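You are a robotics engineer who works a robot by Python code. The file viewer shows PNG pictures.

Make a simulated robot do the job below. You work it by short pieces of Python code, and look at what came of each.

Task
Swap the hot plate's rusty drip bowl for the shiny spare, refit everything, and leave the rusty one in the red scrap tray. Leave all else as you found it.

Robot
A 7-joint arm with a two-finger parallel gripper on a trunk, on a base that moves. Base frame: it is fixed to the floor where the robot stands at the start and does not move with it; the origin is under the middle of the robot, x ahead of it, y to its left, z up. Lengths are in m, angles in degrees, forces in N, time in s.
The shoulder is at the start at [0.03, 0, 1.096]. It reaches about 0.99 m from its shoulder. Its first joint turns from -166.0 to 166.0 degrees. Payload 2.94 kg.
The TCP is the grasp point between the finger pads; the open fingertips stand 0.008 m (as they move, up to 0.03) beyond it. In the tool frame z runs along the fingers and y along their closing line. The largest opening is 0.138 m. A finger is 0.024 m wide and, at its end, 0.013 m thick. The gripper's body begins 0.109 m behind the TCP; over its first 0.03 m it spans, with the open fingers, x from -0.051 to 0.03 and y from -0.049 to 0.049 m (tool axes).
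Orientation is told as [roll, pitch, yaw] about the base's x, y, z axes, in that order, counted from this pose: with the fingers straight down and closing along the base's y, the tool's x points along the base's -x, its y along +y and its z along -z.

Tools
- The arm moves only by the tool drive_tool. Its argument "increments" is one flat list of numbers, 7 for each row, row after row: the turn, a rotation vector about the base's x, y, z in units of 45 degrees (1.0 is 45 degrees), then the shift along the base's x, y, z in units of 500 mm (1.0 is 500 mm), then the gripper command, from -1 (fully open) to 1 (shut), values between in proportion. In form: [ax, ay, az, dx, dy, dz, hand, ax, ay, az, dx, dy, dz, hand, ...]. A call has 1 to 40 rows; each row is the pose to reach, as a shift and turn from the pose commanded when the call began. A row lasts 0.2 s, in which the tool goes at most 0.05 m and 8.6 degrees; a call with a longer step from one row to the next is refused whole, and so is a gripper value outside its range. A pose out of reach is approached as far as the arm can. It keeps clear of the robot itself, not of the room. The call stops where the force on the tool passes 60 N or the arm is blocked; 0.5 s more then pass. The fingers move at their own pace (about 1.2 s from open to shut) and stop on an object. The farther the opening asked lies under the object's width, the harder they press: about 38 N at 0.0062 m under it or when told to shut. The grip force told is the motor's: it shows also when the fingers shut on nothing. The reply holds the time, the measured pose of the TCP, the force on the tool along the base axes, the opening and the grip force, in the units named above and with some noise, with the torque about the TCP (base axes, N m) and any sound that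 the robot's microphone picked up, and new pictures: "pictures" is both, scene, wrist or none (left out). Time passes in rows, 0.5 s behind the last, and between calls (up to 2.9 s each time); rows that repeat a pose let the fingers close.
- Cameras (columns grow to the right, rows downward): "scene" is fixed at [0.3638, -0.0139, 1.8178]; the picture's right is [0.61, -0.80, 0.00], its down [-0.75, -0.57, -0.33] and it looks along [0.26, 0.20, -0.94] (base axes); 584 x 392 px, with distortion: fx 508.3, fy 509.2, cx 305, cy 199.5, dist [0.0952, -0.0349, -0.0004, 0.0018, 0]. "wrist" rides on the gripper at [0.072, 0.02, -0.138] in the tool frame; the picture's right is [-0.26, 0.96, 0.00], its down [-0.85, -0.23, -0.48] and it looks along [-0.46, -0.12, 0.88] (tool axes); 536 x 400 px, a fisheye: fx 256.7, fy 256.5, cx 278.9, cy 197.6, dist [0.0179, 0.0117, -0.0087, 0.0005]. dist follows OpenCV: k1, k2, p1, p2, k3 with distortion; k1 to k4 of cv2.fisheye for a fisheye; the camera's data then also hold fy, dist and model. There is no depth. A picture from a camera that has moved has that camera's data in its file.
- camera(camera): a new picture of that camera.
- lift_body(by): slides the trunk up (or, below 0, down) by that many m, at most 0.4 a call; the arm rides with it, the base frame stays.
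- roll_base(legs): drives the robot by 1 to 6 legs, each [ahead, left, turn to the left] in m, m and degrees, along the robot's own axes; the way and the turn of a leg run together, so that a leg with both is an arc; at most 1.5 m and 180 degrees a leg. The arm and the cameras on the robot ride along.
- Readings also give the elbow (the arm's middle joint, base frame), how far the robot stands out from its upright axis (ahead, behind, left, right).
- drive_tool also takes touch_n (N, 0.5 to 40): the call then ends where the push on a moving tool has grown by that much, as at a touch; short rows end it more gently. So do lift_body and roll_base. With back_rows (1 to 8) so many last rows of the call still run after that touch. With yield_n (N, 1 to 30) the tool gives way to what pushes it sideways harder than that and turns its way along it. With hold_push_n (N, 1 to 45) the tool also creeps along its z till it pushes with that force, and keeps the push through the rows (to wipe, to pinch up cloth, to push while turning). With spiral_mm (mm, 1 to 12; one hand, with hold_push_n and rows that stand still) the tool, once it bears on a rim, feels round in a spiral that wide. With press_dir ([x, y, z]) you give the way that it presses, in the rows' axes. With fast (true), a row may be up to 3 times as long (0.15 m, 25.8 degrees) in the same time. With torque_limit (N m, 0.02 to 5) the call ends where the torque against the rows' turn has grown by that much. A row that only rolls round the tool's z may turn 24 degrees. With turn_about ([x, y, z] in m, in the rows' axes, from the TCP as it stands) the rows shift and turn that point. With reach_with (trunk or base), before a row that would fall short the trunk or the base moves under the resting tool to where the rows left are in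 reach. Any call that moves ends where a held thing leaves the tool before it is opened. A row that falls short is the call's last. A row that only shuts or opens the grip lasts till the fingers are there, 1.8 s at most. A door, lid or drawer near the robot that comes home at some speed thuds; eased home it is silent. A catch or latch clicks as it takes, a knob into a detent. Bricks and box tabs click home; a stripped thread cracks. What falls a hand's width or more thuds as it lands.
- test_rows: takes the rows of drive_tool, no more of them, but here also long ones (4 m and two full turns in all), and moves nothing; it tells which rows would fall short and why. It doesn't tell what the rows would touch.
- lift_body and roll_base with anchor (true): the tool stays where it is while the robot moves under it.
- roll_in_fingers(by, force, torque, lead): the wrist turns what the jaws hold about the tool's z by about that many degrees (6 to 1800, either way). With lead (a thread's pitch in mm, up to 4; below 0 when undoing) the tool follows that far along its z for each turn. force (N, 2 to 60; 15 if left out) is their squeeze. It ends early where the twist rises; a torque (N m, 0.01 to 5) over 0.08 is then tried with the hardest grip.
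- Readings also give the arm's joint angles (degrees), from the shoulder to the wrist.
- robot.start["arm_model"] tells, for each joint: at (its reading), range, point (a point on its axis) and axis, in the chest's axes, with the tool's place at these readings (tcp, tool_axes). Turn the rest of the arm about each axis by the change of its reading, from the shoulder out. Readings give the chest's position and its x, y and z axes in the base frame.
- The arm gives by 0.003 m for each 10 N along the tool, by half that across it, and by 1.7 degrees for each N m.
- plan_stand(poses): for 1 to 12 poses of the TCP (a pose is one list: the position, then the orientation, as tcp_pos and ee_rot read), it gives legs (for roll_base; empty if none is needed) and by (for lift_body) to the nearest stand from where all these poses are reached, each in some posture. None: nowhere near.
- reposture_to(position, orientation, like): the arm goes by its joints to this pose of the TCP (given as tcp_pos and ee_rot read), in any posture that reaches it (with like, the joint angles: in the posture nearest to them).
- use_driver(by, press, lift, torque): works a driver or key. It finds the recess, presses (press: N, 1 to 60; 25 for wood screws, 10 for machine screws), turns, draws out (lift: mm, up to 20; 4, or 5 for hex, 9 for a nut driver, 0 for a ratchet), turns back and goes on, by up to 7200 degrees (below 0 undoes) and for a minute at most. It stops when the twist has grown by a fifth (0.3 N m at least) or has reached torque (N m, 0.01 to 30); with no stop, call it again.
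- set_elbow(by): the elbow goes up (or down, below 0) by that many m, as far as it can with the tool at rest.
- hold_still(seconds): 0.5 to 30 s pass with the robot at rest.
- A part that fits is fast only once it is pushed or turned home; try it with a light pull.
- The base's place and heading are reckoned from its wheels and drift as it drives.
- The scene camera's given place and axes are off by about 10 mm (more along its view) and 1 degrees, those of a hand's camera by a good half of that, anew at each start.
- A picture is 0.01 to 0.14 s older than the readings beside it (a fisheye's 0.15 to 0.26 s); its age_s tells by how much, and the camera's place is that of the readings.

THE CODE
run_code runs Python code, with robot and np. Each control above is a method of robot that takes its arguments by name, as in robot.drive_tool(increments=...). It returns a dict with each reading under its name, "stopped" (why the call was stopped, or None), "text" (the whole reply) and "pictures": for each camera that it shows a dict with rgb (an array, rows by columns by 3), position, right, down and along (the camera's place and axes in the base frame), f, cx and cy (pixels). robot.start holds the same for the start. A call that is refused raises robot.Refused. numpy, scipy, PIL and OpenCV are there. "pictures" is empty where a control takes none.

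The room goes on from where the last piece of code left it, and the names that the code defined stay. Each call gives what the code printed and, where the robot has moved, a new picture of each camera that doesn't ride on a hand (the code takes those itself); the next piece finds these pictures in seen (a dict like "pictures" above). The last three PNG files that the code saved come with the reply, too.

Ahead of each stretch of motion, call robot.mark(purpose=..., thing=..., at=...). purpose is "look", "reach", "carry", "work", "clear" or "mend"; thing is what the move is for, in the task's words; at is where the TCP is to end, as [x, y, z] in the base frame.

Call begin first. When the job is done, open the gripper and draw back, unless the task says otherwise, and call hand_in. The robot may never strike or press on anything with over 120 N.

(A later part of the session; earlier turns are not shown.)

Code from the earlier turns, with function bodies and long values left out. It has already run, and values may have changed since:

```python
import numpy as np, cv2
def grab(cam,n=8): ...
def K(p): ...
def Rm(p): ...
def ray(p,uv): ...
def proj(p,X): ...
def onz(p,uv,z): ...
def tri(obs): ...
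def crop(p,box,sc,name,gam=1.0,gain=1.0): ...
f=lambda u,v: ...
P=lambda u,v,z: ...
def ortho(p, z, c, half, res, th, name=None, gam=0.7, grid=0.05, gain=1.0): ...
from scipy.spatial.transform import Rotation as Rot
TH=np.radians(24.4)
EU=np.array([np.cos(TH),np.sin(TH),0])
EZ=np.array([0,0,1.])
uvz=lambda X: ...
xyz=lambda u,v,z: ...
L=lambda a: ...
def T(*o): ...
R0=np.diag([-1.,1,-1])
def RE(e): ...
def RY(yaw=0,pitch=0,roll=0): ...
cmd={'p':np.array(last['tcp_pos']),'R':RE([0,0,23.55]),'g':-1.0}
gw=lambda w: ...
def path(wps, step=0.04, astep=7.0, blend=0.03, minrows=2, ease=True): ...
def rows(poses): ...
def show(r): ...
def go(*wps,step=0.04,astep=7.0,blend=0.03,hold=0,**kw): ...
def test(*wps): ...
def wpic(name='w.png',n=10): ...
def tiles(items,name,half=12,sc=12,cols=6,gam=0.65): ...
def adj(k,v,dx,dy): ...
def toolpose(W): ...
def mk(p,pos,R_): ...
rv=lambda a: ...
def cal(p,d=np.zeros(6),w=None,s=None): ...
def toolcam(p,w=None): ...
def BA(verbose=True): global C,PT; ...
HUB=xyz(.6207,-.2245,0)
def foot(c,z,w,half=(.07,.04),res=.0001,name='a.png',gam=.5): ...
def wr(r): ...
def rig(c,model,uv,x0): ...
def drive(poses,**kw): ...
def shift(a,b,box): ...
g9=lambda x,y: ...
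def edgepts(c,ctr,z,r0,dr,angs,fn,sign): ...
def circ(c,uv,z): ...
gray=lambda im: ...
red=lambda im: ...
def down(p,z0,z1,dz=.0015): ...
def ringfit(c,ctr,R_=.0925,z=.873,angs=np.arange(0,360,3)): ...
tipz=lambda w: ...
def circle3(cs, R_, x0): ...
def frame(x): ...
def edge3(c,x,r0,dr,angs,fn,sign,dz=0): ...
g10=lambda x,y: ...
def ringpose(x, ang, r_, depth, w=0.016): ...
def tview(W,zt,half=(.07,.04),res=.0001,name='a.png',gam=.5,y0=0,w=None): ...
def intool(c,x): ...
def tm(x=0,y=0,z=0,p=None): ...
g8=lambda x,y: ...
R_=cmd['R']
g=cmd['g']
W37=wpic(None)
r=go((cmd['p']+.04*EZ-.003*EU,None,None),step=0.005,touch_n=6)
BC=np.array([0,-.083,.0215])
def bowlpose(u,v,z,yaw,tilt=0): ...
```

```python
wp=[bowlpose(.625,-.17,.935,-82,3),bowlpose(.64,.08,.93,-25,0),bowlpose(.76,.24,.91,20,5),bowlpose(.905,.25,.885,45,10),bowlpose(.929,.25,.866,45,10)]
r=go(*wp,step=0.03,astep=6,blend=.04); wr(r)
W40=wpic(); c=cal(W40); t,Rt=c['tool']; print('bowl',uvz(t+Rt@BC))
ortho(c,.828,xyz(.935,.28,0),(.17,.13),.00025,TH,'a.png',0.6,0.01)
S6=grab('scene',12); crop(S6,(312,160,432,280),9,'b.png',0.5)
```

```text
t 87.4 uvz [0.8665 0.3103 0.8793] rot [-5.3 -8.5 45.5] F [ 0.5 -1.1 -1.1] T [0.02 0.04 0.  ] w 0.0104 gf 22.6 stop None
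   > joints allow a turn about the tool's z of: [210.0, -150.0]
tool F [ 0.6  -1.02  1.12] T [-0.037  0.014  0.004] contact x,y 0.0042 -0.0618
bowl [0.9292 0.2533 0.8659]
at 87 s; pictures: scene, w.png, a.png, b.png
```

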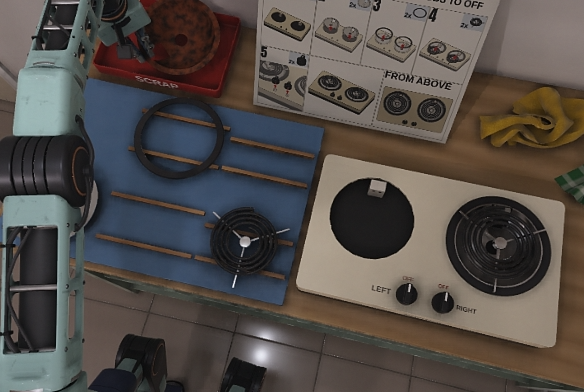

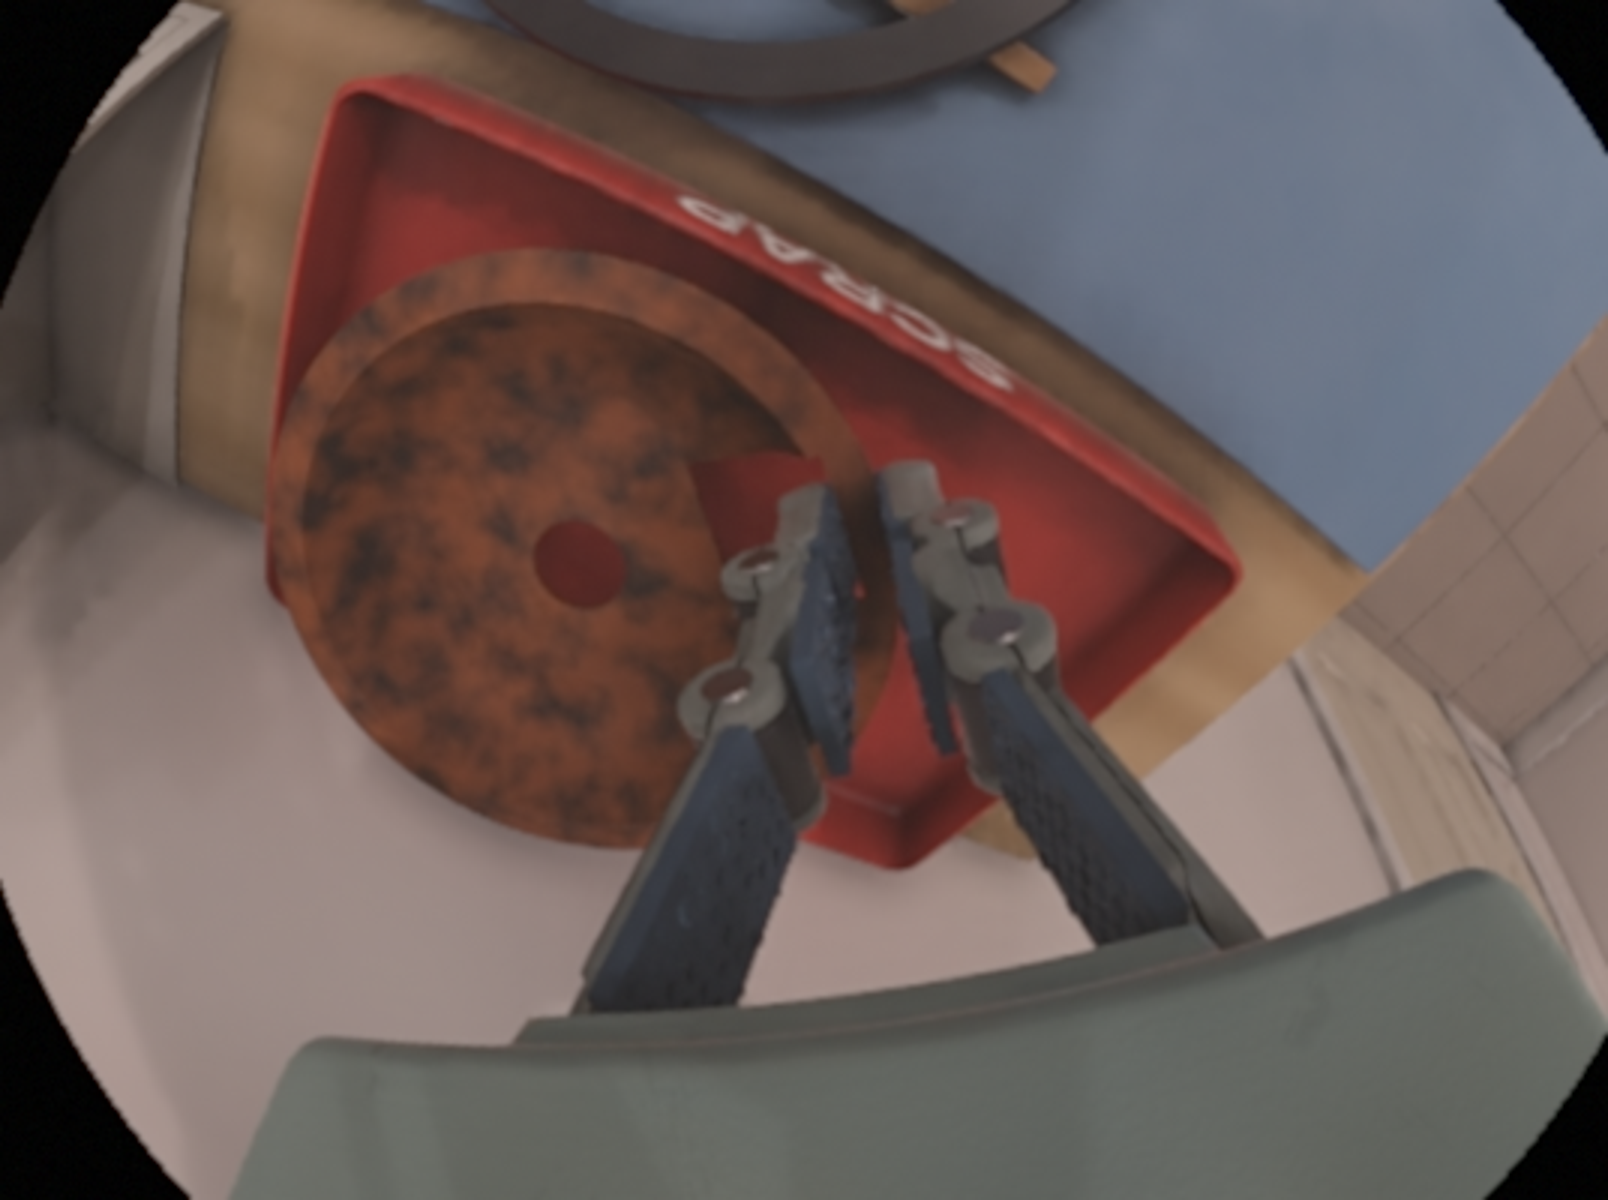

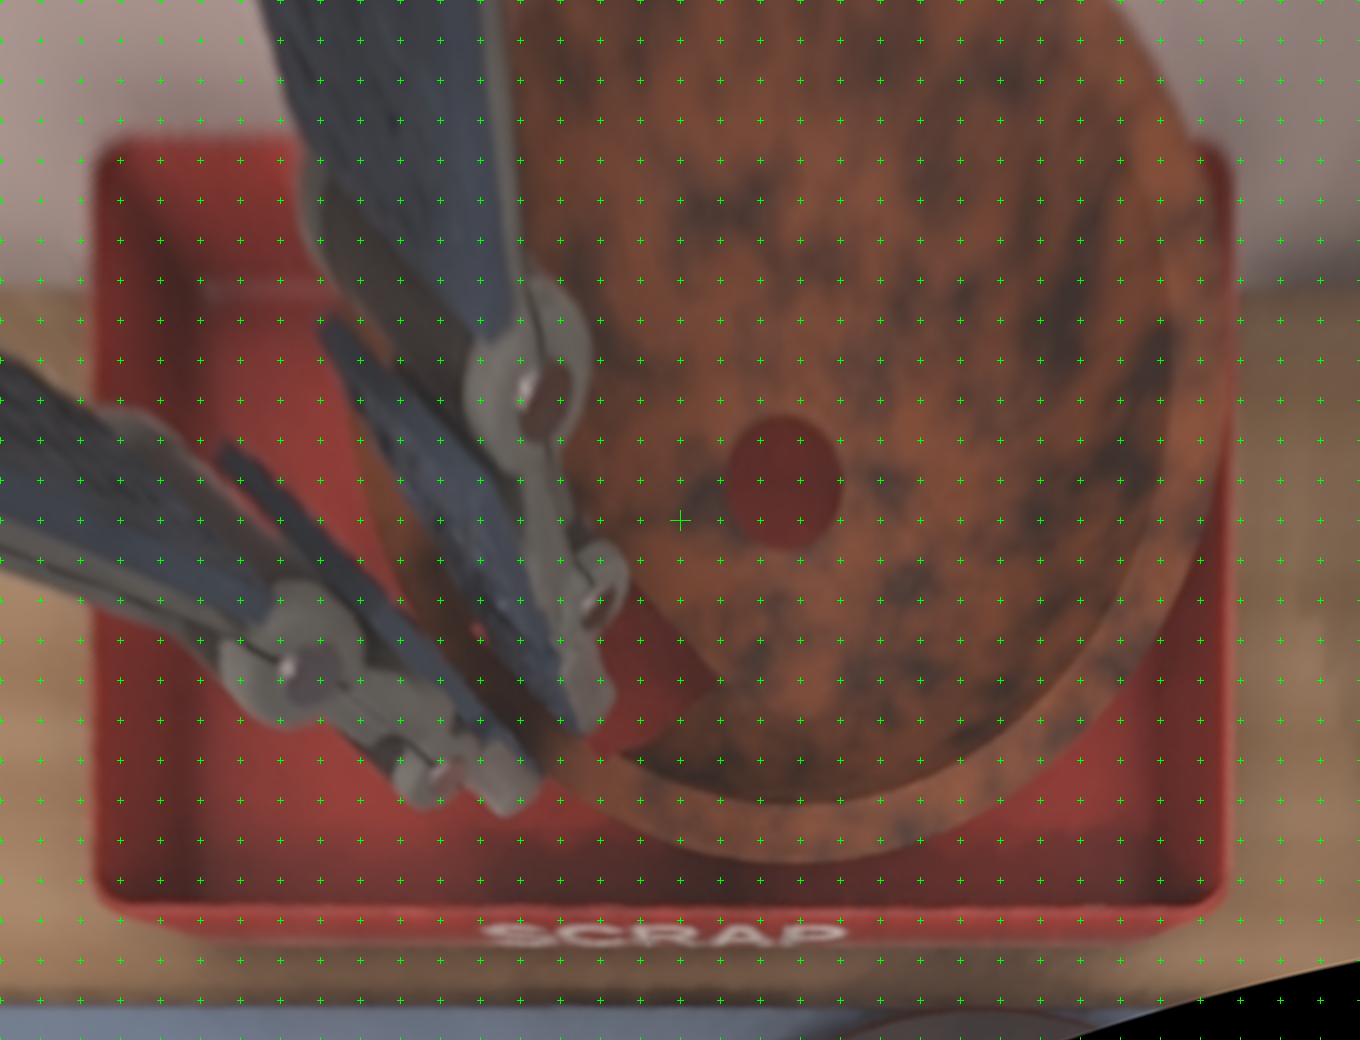

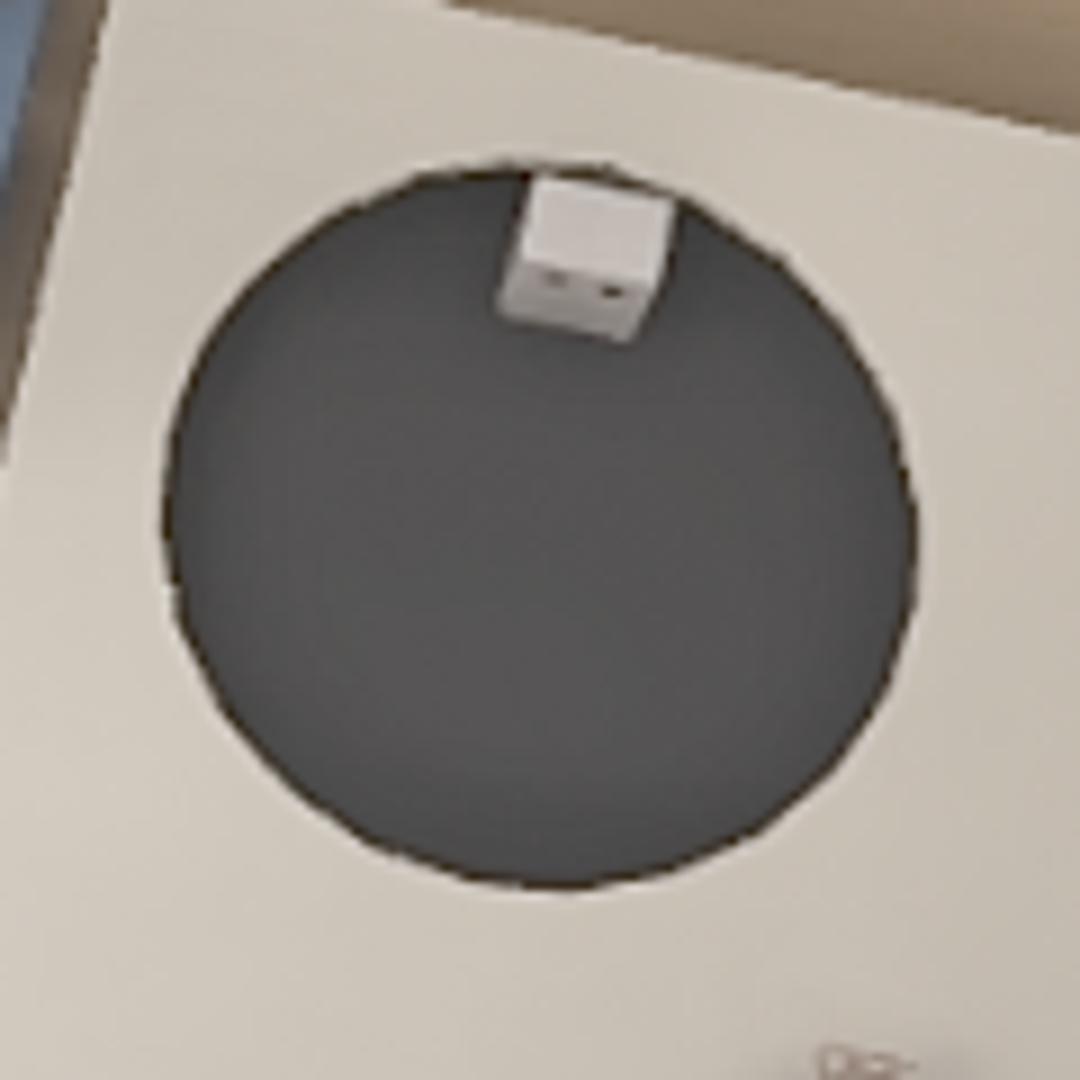

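```python
g=cmd['g']
zs=[.861,.856,.851,.846,.842,.839,.837,.835,.833,.831,.829,.827,.825]
ps=[bowlpose(.929,.25,z,45,float(np.interp(z,[.84,.866],[8,10])))[:2]+(g,) for z in zs]
r=drive(ps,touch_n=1.8); wr(r)
W41=wpic(); c=cal(W41); t,Rt=c['tool']; print('bowl',uvz(t+Rt@BC))
```

```text
t 89.7 uvz [0.8663 0.3095 0.8502] rot [-4.2 -6.7 45.4] F [-0.  -0.8 -0.6] T [0.03 0.1  0.01] w 0.0104 gf 23.2 stop stopped in row 9: the force on the tool changed by as much as was asked; the commanded pose now lies on the row's line, as far along as the tool got
   > joints allow a turn about the tool's z of: [210.0, -150.0]
   > stopped in row 9: the force on the tool changed by as much as was asked; the commanded pose now lies on the row's line, as far along as the tool got
tool F [ 0.62 -0.48  0.57] T [-0.091  0.044 -0.003] contact x,y -0.0428 -0.1868
bowl [0.9298 0.2512 0.8351]
at 90 s; pictures: scene, w.png
```

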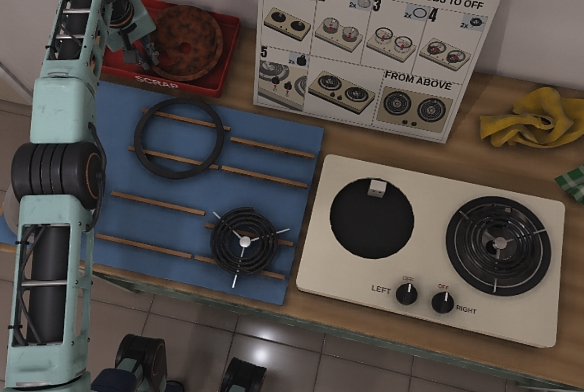

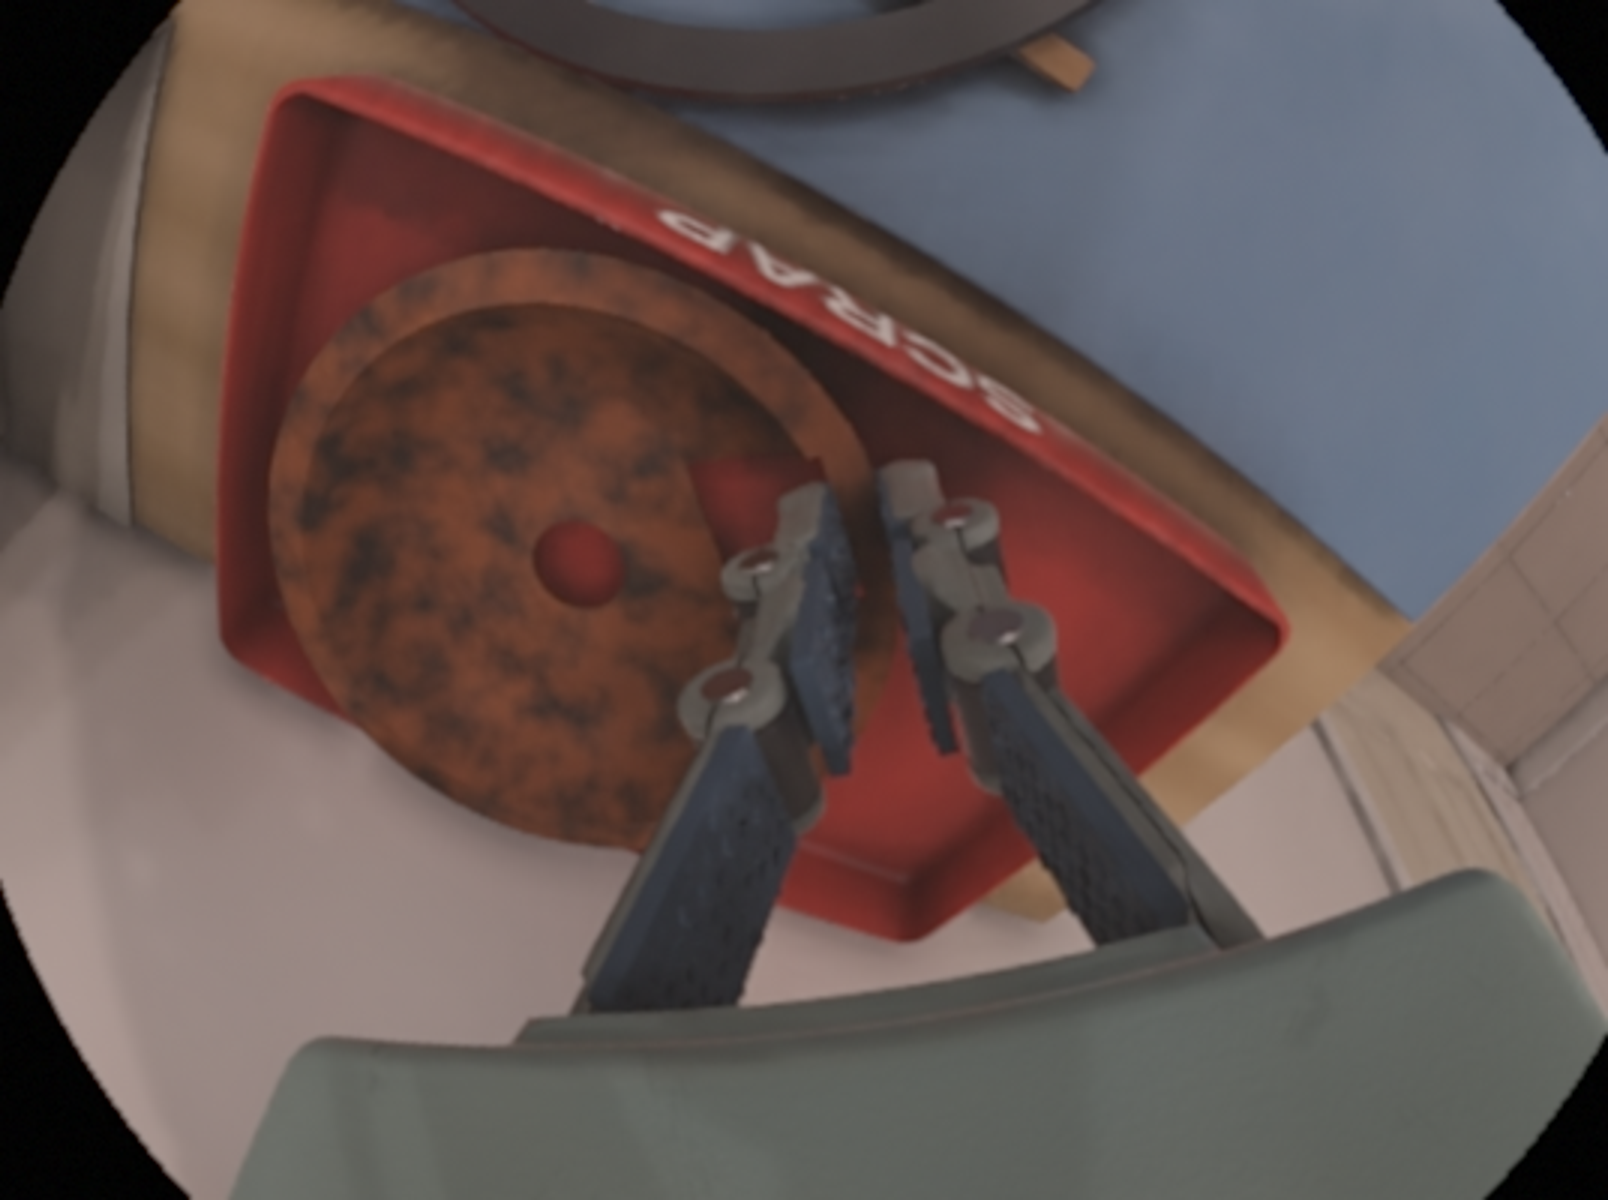

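```python
robot.mark(purpose='clear',thing="rusty drip bowl",at=L(tm(0,0,-.045)))
r=drive([(cmd['p'],cmd['R'],gw(.024))]*2)
r=go((tm(0,0,-.04),None,None),step=.015)
W42=wpic('b.png')
xs=np.r_[xyz(.527,.397,.830),0,0]
p,R_=ringpose(xs,70.2,.083,-.015); print(uvz(p))
robot.mark(purpose='reach',thing="shiny spare drip bowl",at=L(ringpose(xs,70.2,.083,.008)[0]))
wp=[(xyz(.82,.33,.905),RY(35,-5,-3),None),(p+.025*EZ+.01*EU,R_,None),(p,None,None)]
test(*wp)
r=go(*wp,step=0.036,blend=.02)
W43=wpic(); c=cal(W43); tview(W43,.044);
o=edge3(c,xs,.088,.006,np.r_[30:300:3]+70,red,-1)
x1=circle3([(c,o)],.088,xs); intool(c,x1)
```

```text
t 90.4 uvz [0.8663 0.3095 0.8503] rot [-4.2 -6.7 45.4] F [-0.5 -0.6 -0.2] T [-0.07 -0.    0.02] w 0.0246 gf 0.0 stop None
   > mean force: [0.31, -0.02, 0.01]
   > joints allow a turn about the tool's z of: [210.0, -150.0]
t 91.8 uvz [0.8629 0.3088 0.8926] rot [-3.9 -6.6 45.4] F [-0.4 -0.1 -0.2] T [0.01 0.   0.01] w 0.0246 gf 0.1 stop None
   > joints allow a turn about the tool's z of: [210.0, -150.0]
[0.5551 0.4751 0.875 ]
every row is in reach
t 94.8 uvz [0.5544 0.4749 0.8768] rot [  0.1   0.  -19.9] F [ 0.   0.3 -0.1] T [0.02 0.   0.  ] w 0.0246 gf 0.0 stop None
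   > joints allow a turn about the tool's z of: [150.0, -270.0]
circle [0.5217 0.3974 0.829 ] normal lean u,v [0.5 0.9] med 0.00018
  in tool [ 0.004  -0.0846  0.0484] lean [-0.1  1. ]
at 95 s; pictures: scene, b.png, w.png, a.png
```

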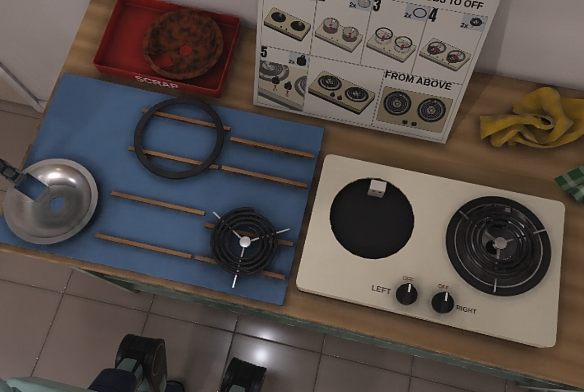

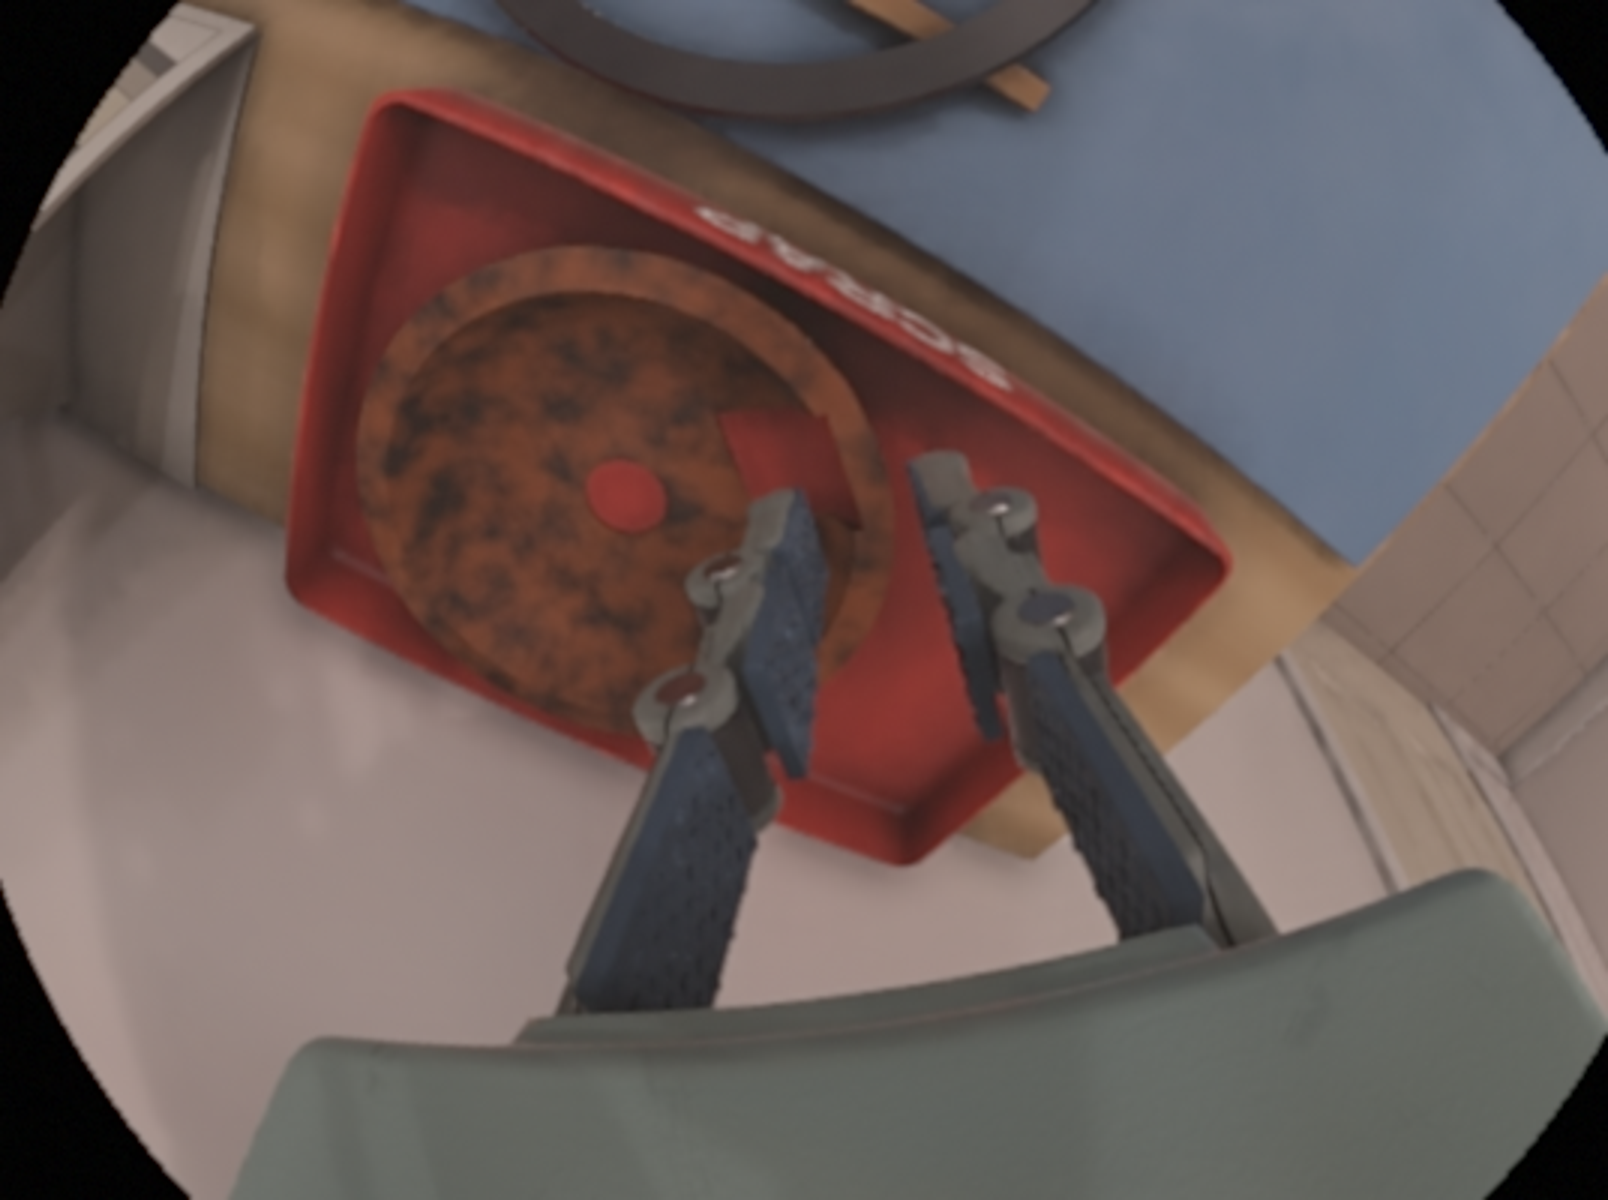

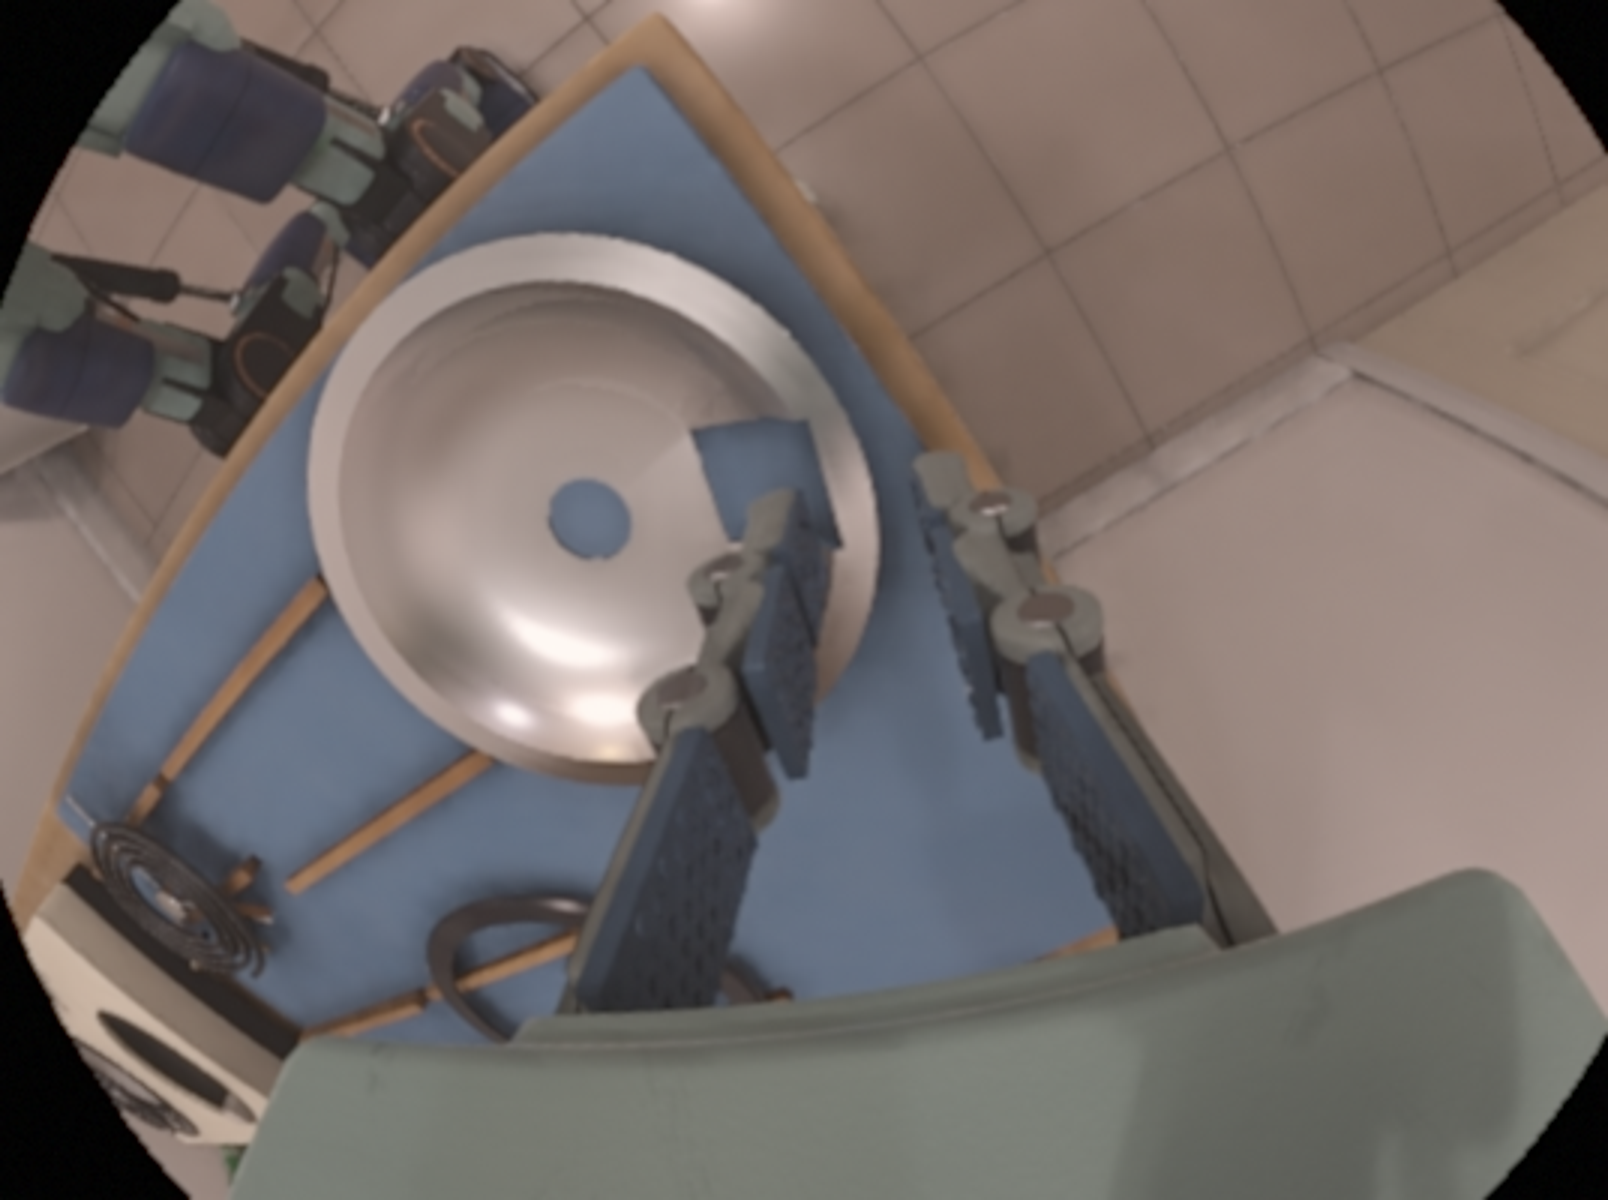

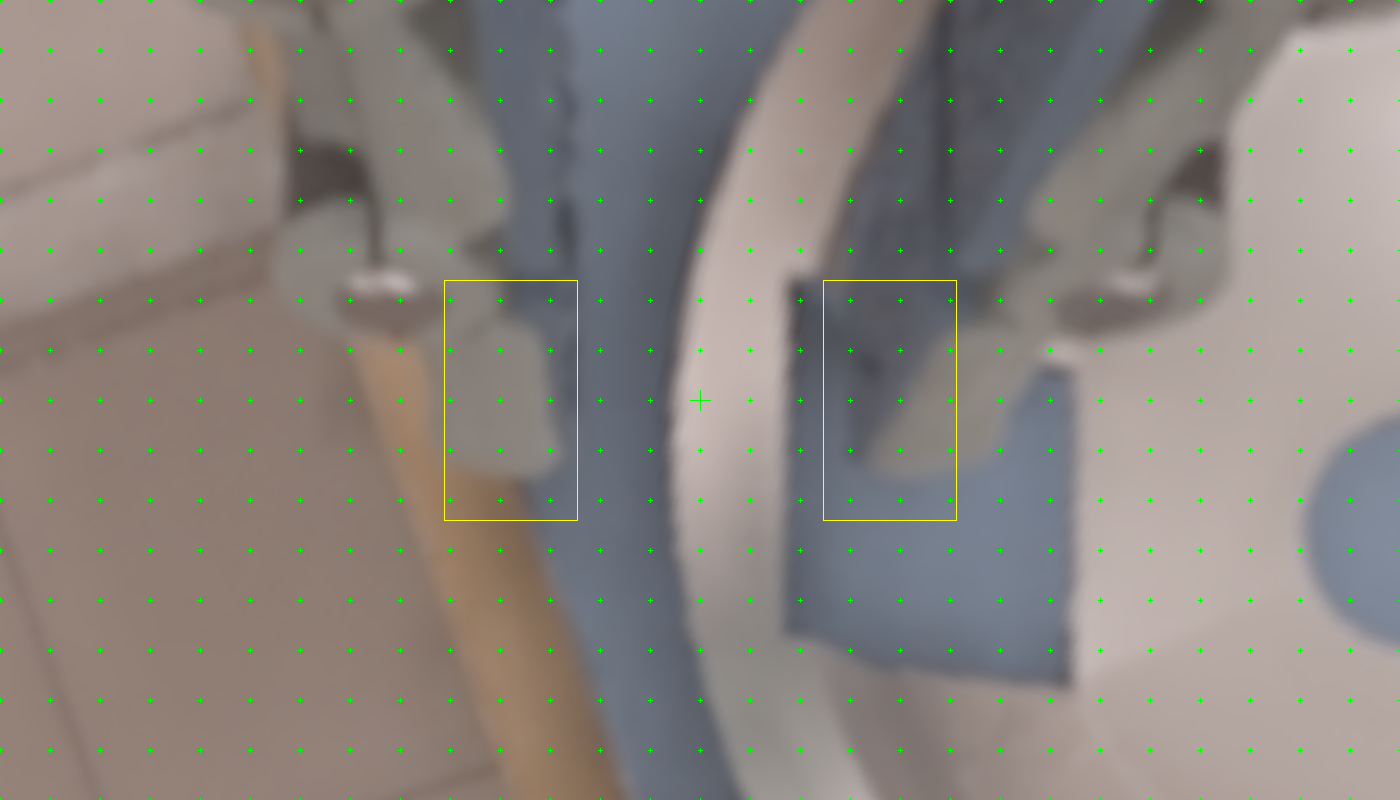

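```python
R_=cmd['R']; g=cmd['g']
r=drive([(tm(min(z/2,.0043),-min(z/2.5,.0033),z),R_,g) for z in (.004,.008,.012,.016,.0195,.0225,.025)],touch_n=2.2); wr(r)
if not r['stopped']:
    r=drive([(cmd['p'],R_,gw(w)) for w in (.018,.012,.005,.005)]); wr(r)
W44=wpic(); tview(W44,.022); c=cal(W44)
o=edge3(c,x1,.088,.006,np.r_[30:300:3]+70,red,-1)
x1=circle3([(c,o)],.088,x1); intool(c,x1)
c6=cal(S6); o=edgepts(c6,HUB,.869,.079,.006,np.arange(20,340,3),gray,1); print('well',circ(c6,o,.869))
```

```text
t 96.7 uvz [0.5497 0.4721 0.8522] rot [  0.    0.1 -19.8] F [-0.4 -0.9  0.4] T [-0.01  0.02  0.  ] w 0.0246 gf 0.1 stop None
   > joints allow a turn about the tool's z of: [150.0, -270.0]
tool F [ 0.08 -1.   -0.4 ] T [0.019 0.012 0.   ] contact x,y 0.0226 0.0307
t 98.3 uvz [0.5497 0.4721 0.8519] rot [  0.    0.1 -19.8] F [-0.1  0.6  0. ] T [-0.03  0.01 -0.03] w 0.0109 gf 23.2 stop None
   > mean force: [-0.04, 0.02, -0.13]
   > joints allow a turn about the tool's z of: [150.0, -270.0]
tool F [0.26 0.52 0.  ] T [0.03  0.002 0.03 ] contact x,y 12.7243 102.4685
circle [0.5213 0.3975 0.8339] normal lean u,v [0.9 0.5] med 0.00013
  in tool [ 0.0005 -0.0811  0.0184] lean [-0.6  0.7]
well (array([ 0.6197, -0.2231,  0.869 ]), np.float64(0.0796), 0.00027, 107)
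at 98 s; pictures: scene, w.png, a.png
```

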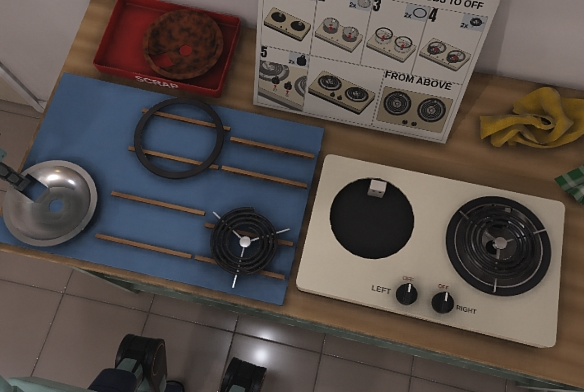

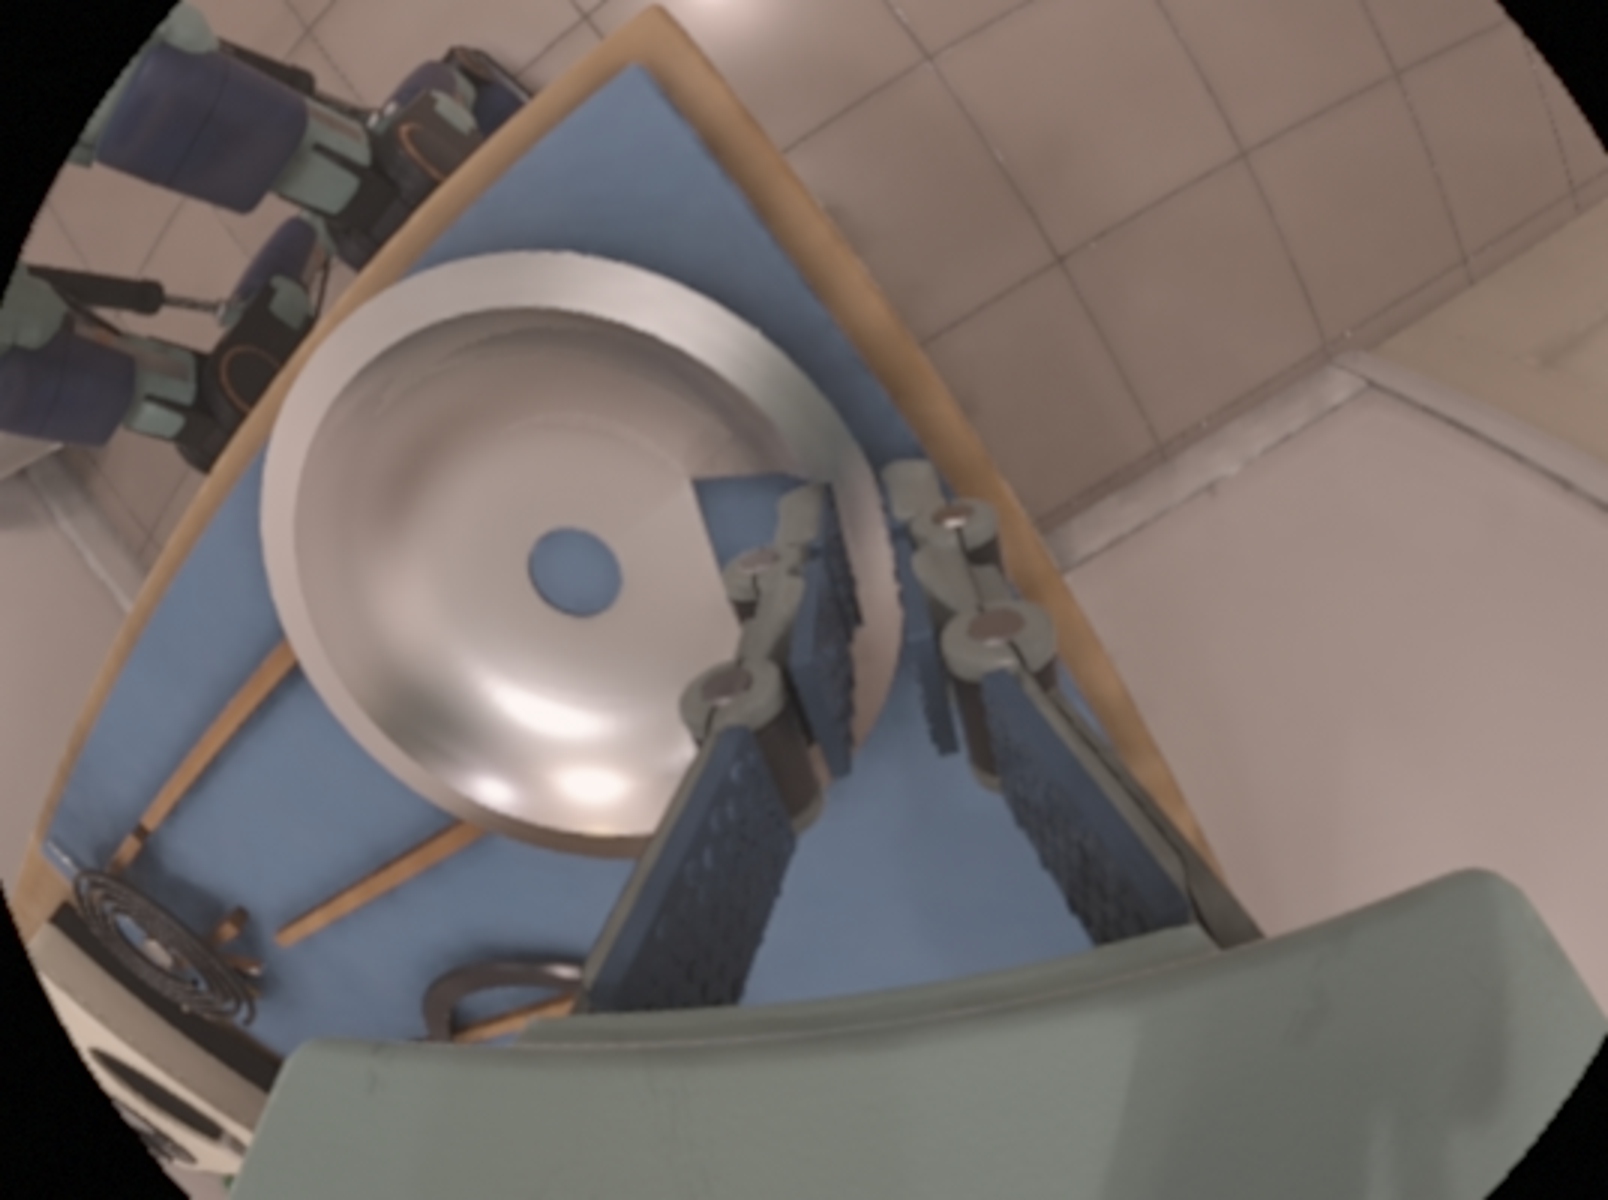

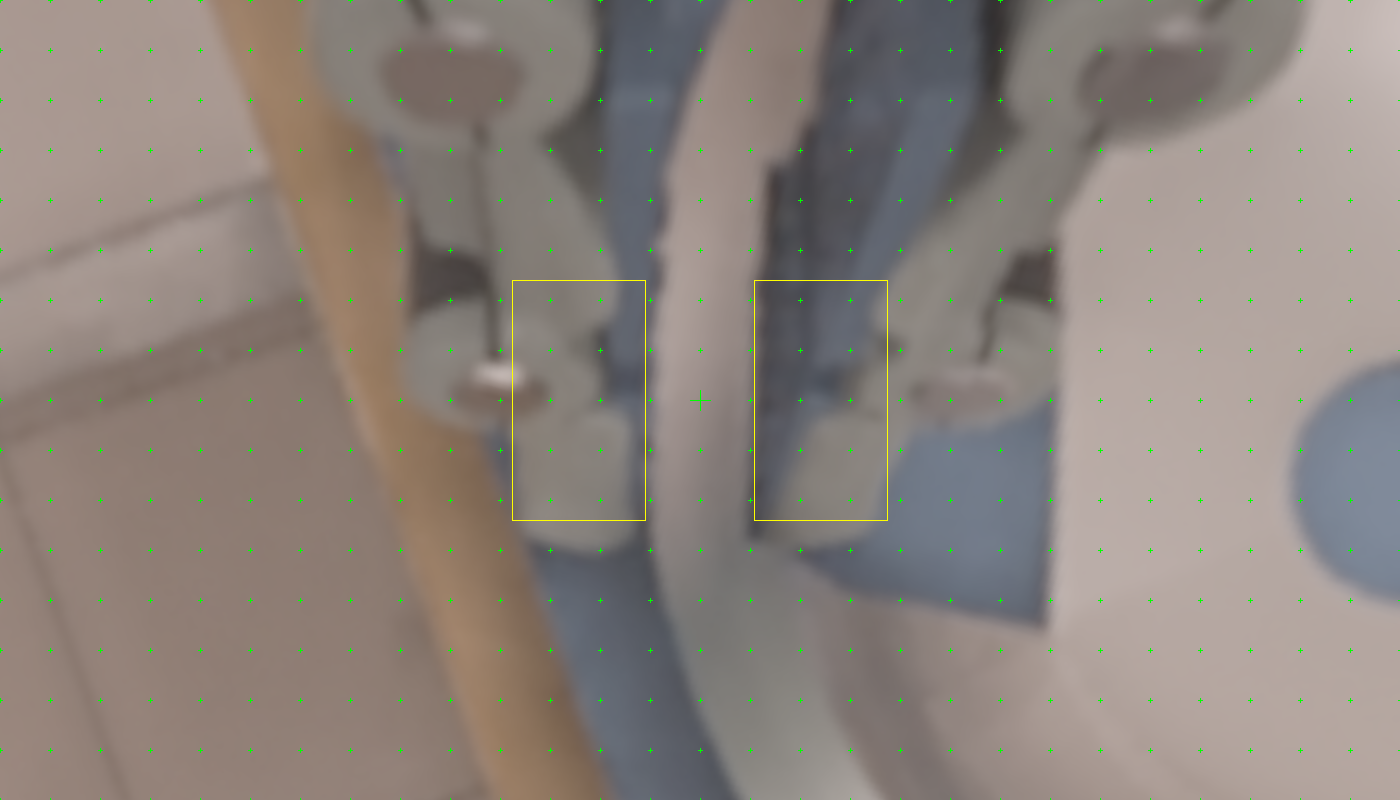

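```python
BC=np.array([.0005,-.0825,.020])
robot.mark(purpose='carry',thing="shiny spare drip bowl",at=L(bowlpose(.62,-.2235,.882,-87.2)[0]))
wp=[(cmd['p']+.05*EZ,None,None),bowlpose(.55,.25,.925,-35),bowlpose(.615,-.19,.935,-85),bowlpose(.62,-.2235,.925,-87.2),bowlpose(.62,-.2235,.905,-87.2)]
test(*wp,bowlpose(.62,-.2235,.875,-87.2))
r=go(*wp,step=0.03,astep=6,blend=.025); wr(r)
W45=wpic(); c=cal(W45); t,Rt=c['tool']; print('bowl',uvz(t+Rt@BC))
ortho(c,.874,xyz(.66,-.2235,0),(.13,.15),.00025,TH,'a.png',0.6,0.01);
```

```text
every row is in reach
t 104.8 uvz [ 0.7022 -0.2164  0.9258] rot [ -0.1   0.  -86.9] F [ 0.1  0.  -0.5] T [ 0.01 -0.06  0.01] w 0.0109 gf 23.3 stop None
   > joints allow a turn about the tool's z of: [140.0, -240.0]
tool F [0.04 0.14 0.5 ] T [-0.058  0.004 -0.01 ] contact x,y -0.0043 -0.1079
bowl [ 0.6211 -0.2197  0.9069]
at 105 s; pictures: scene, w.png, a.png
```

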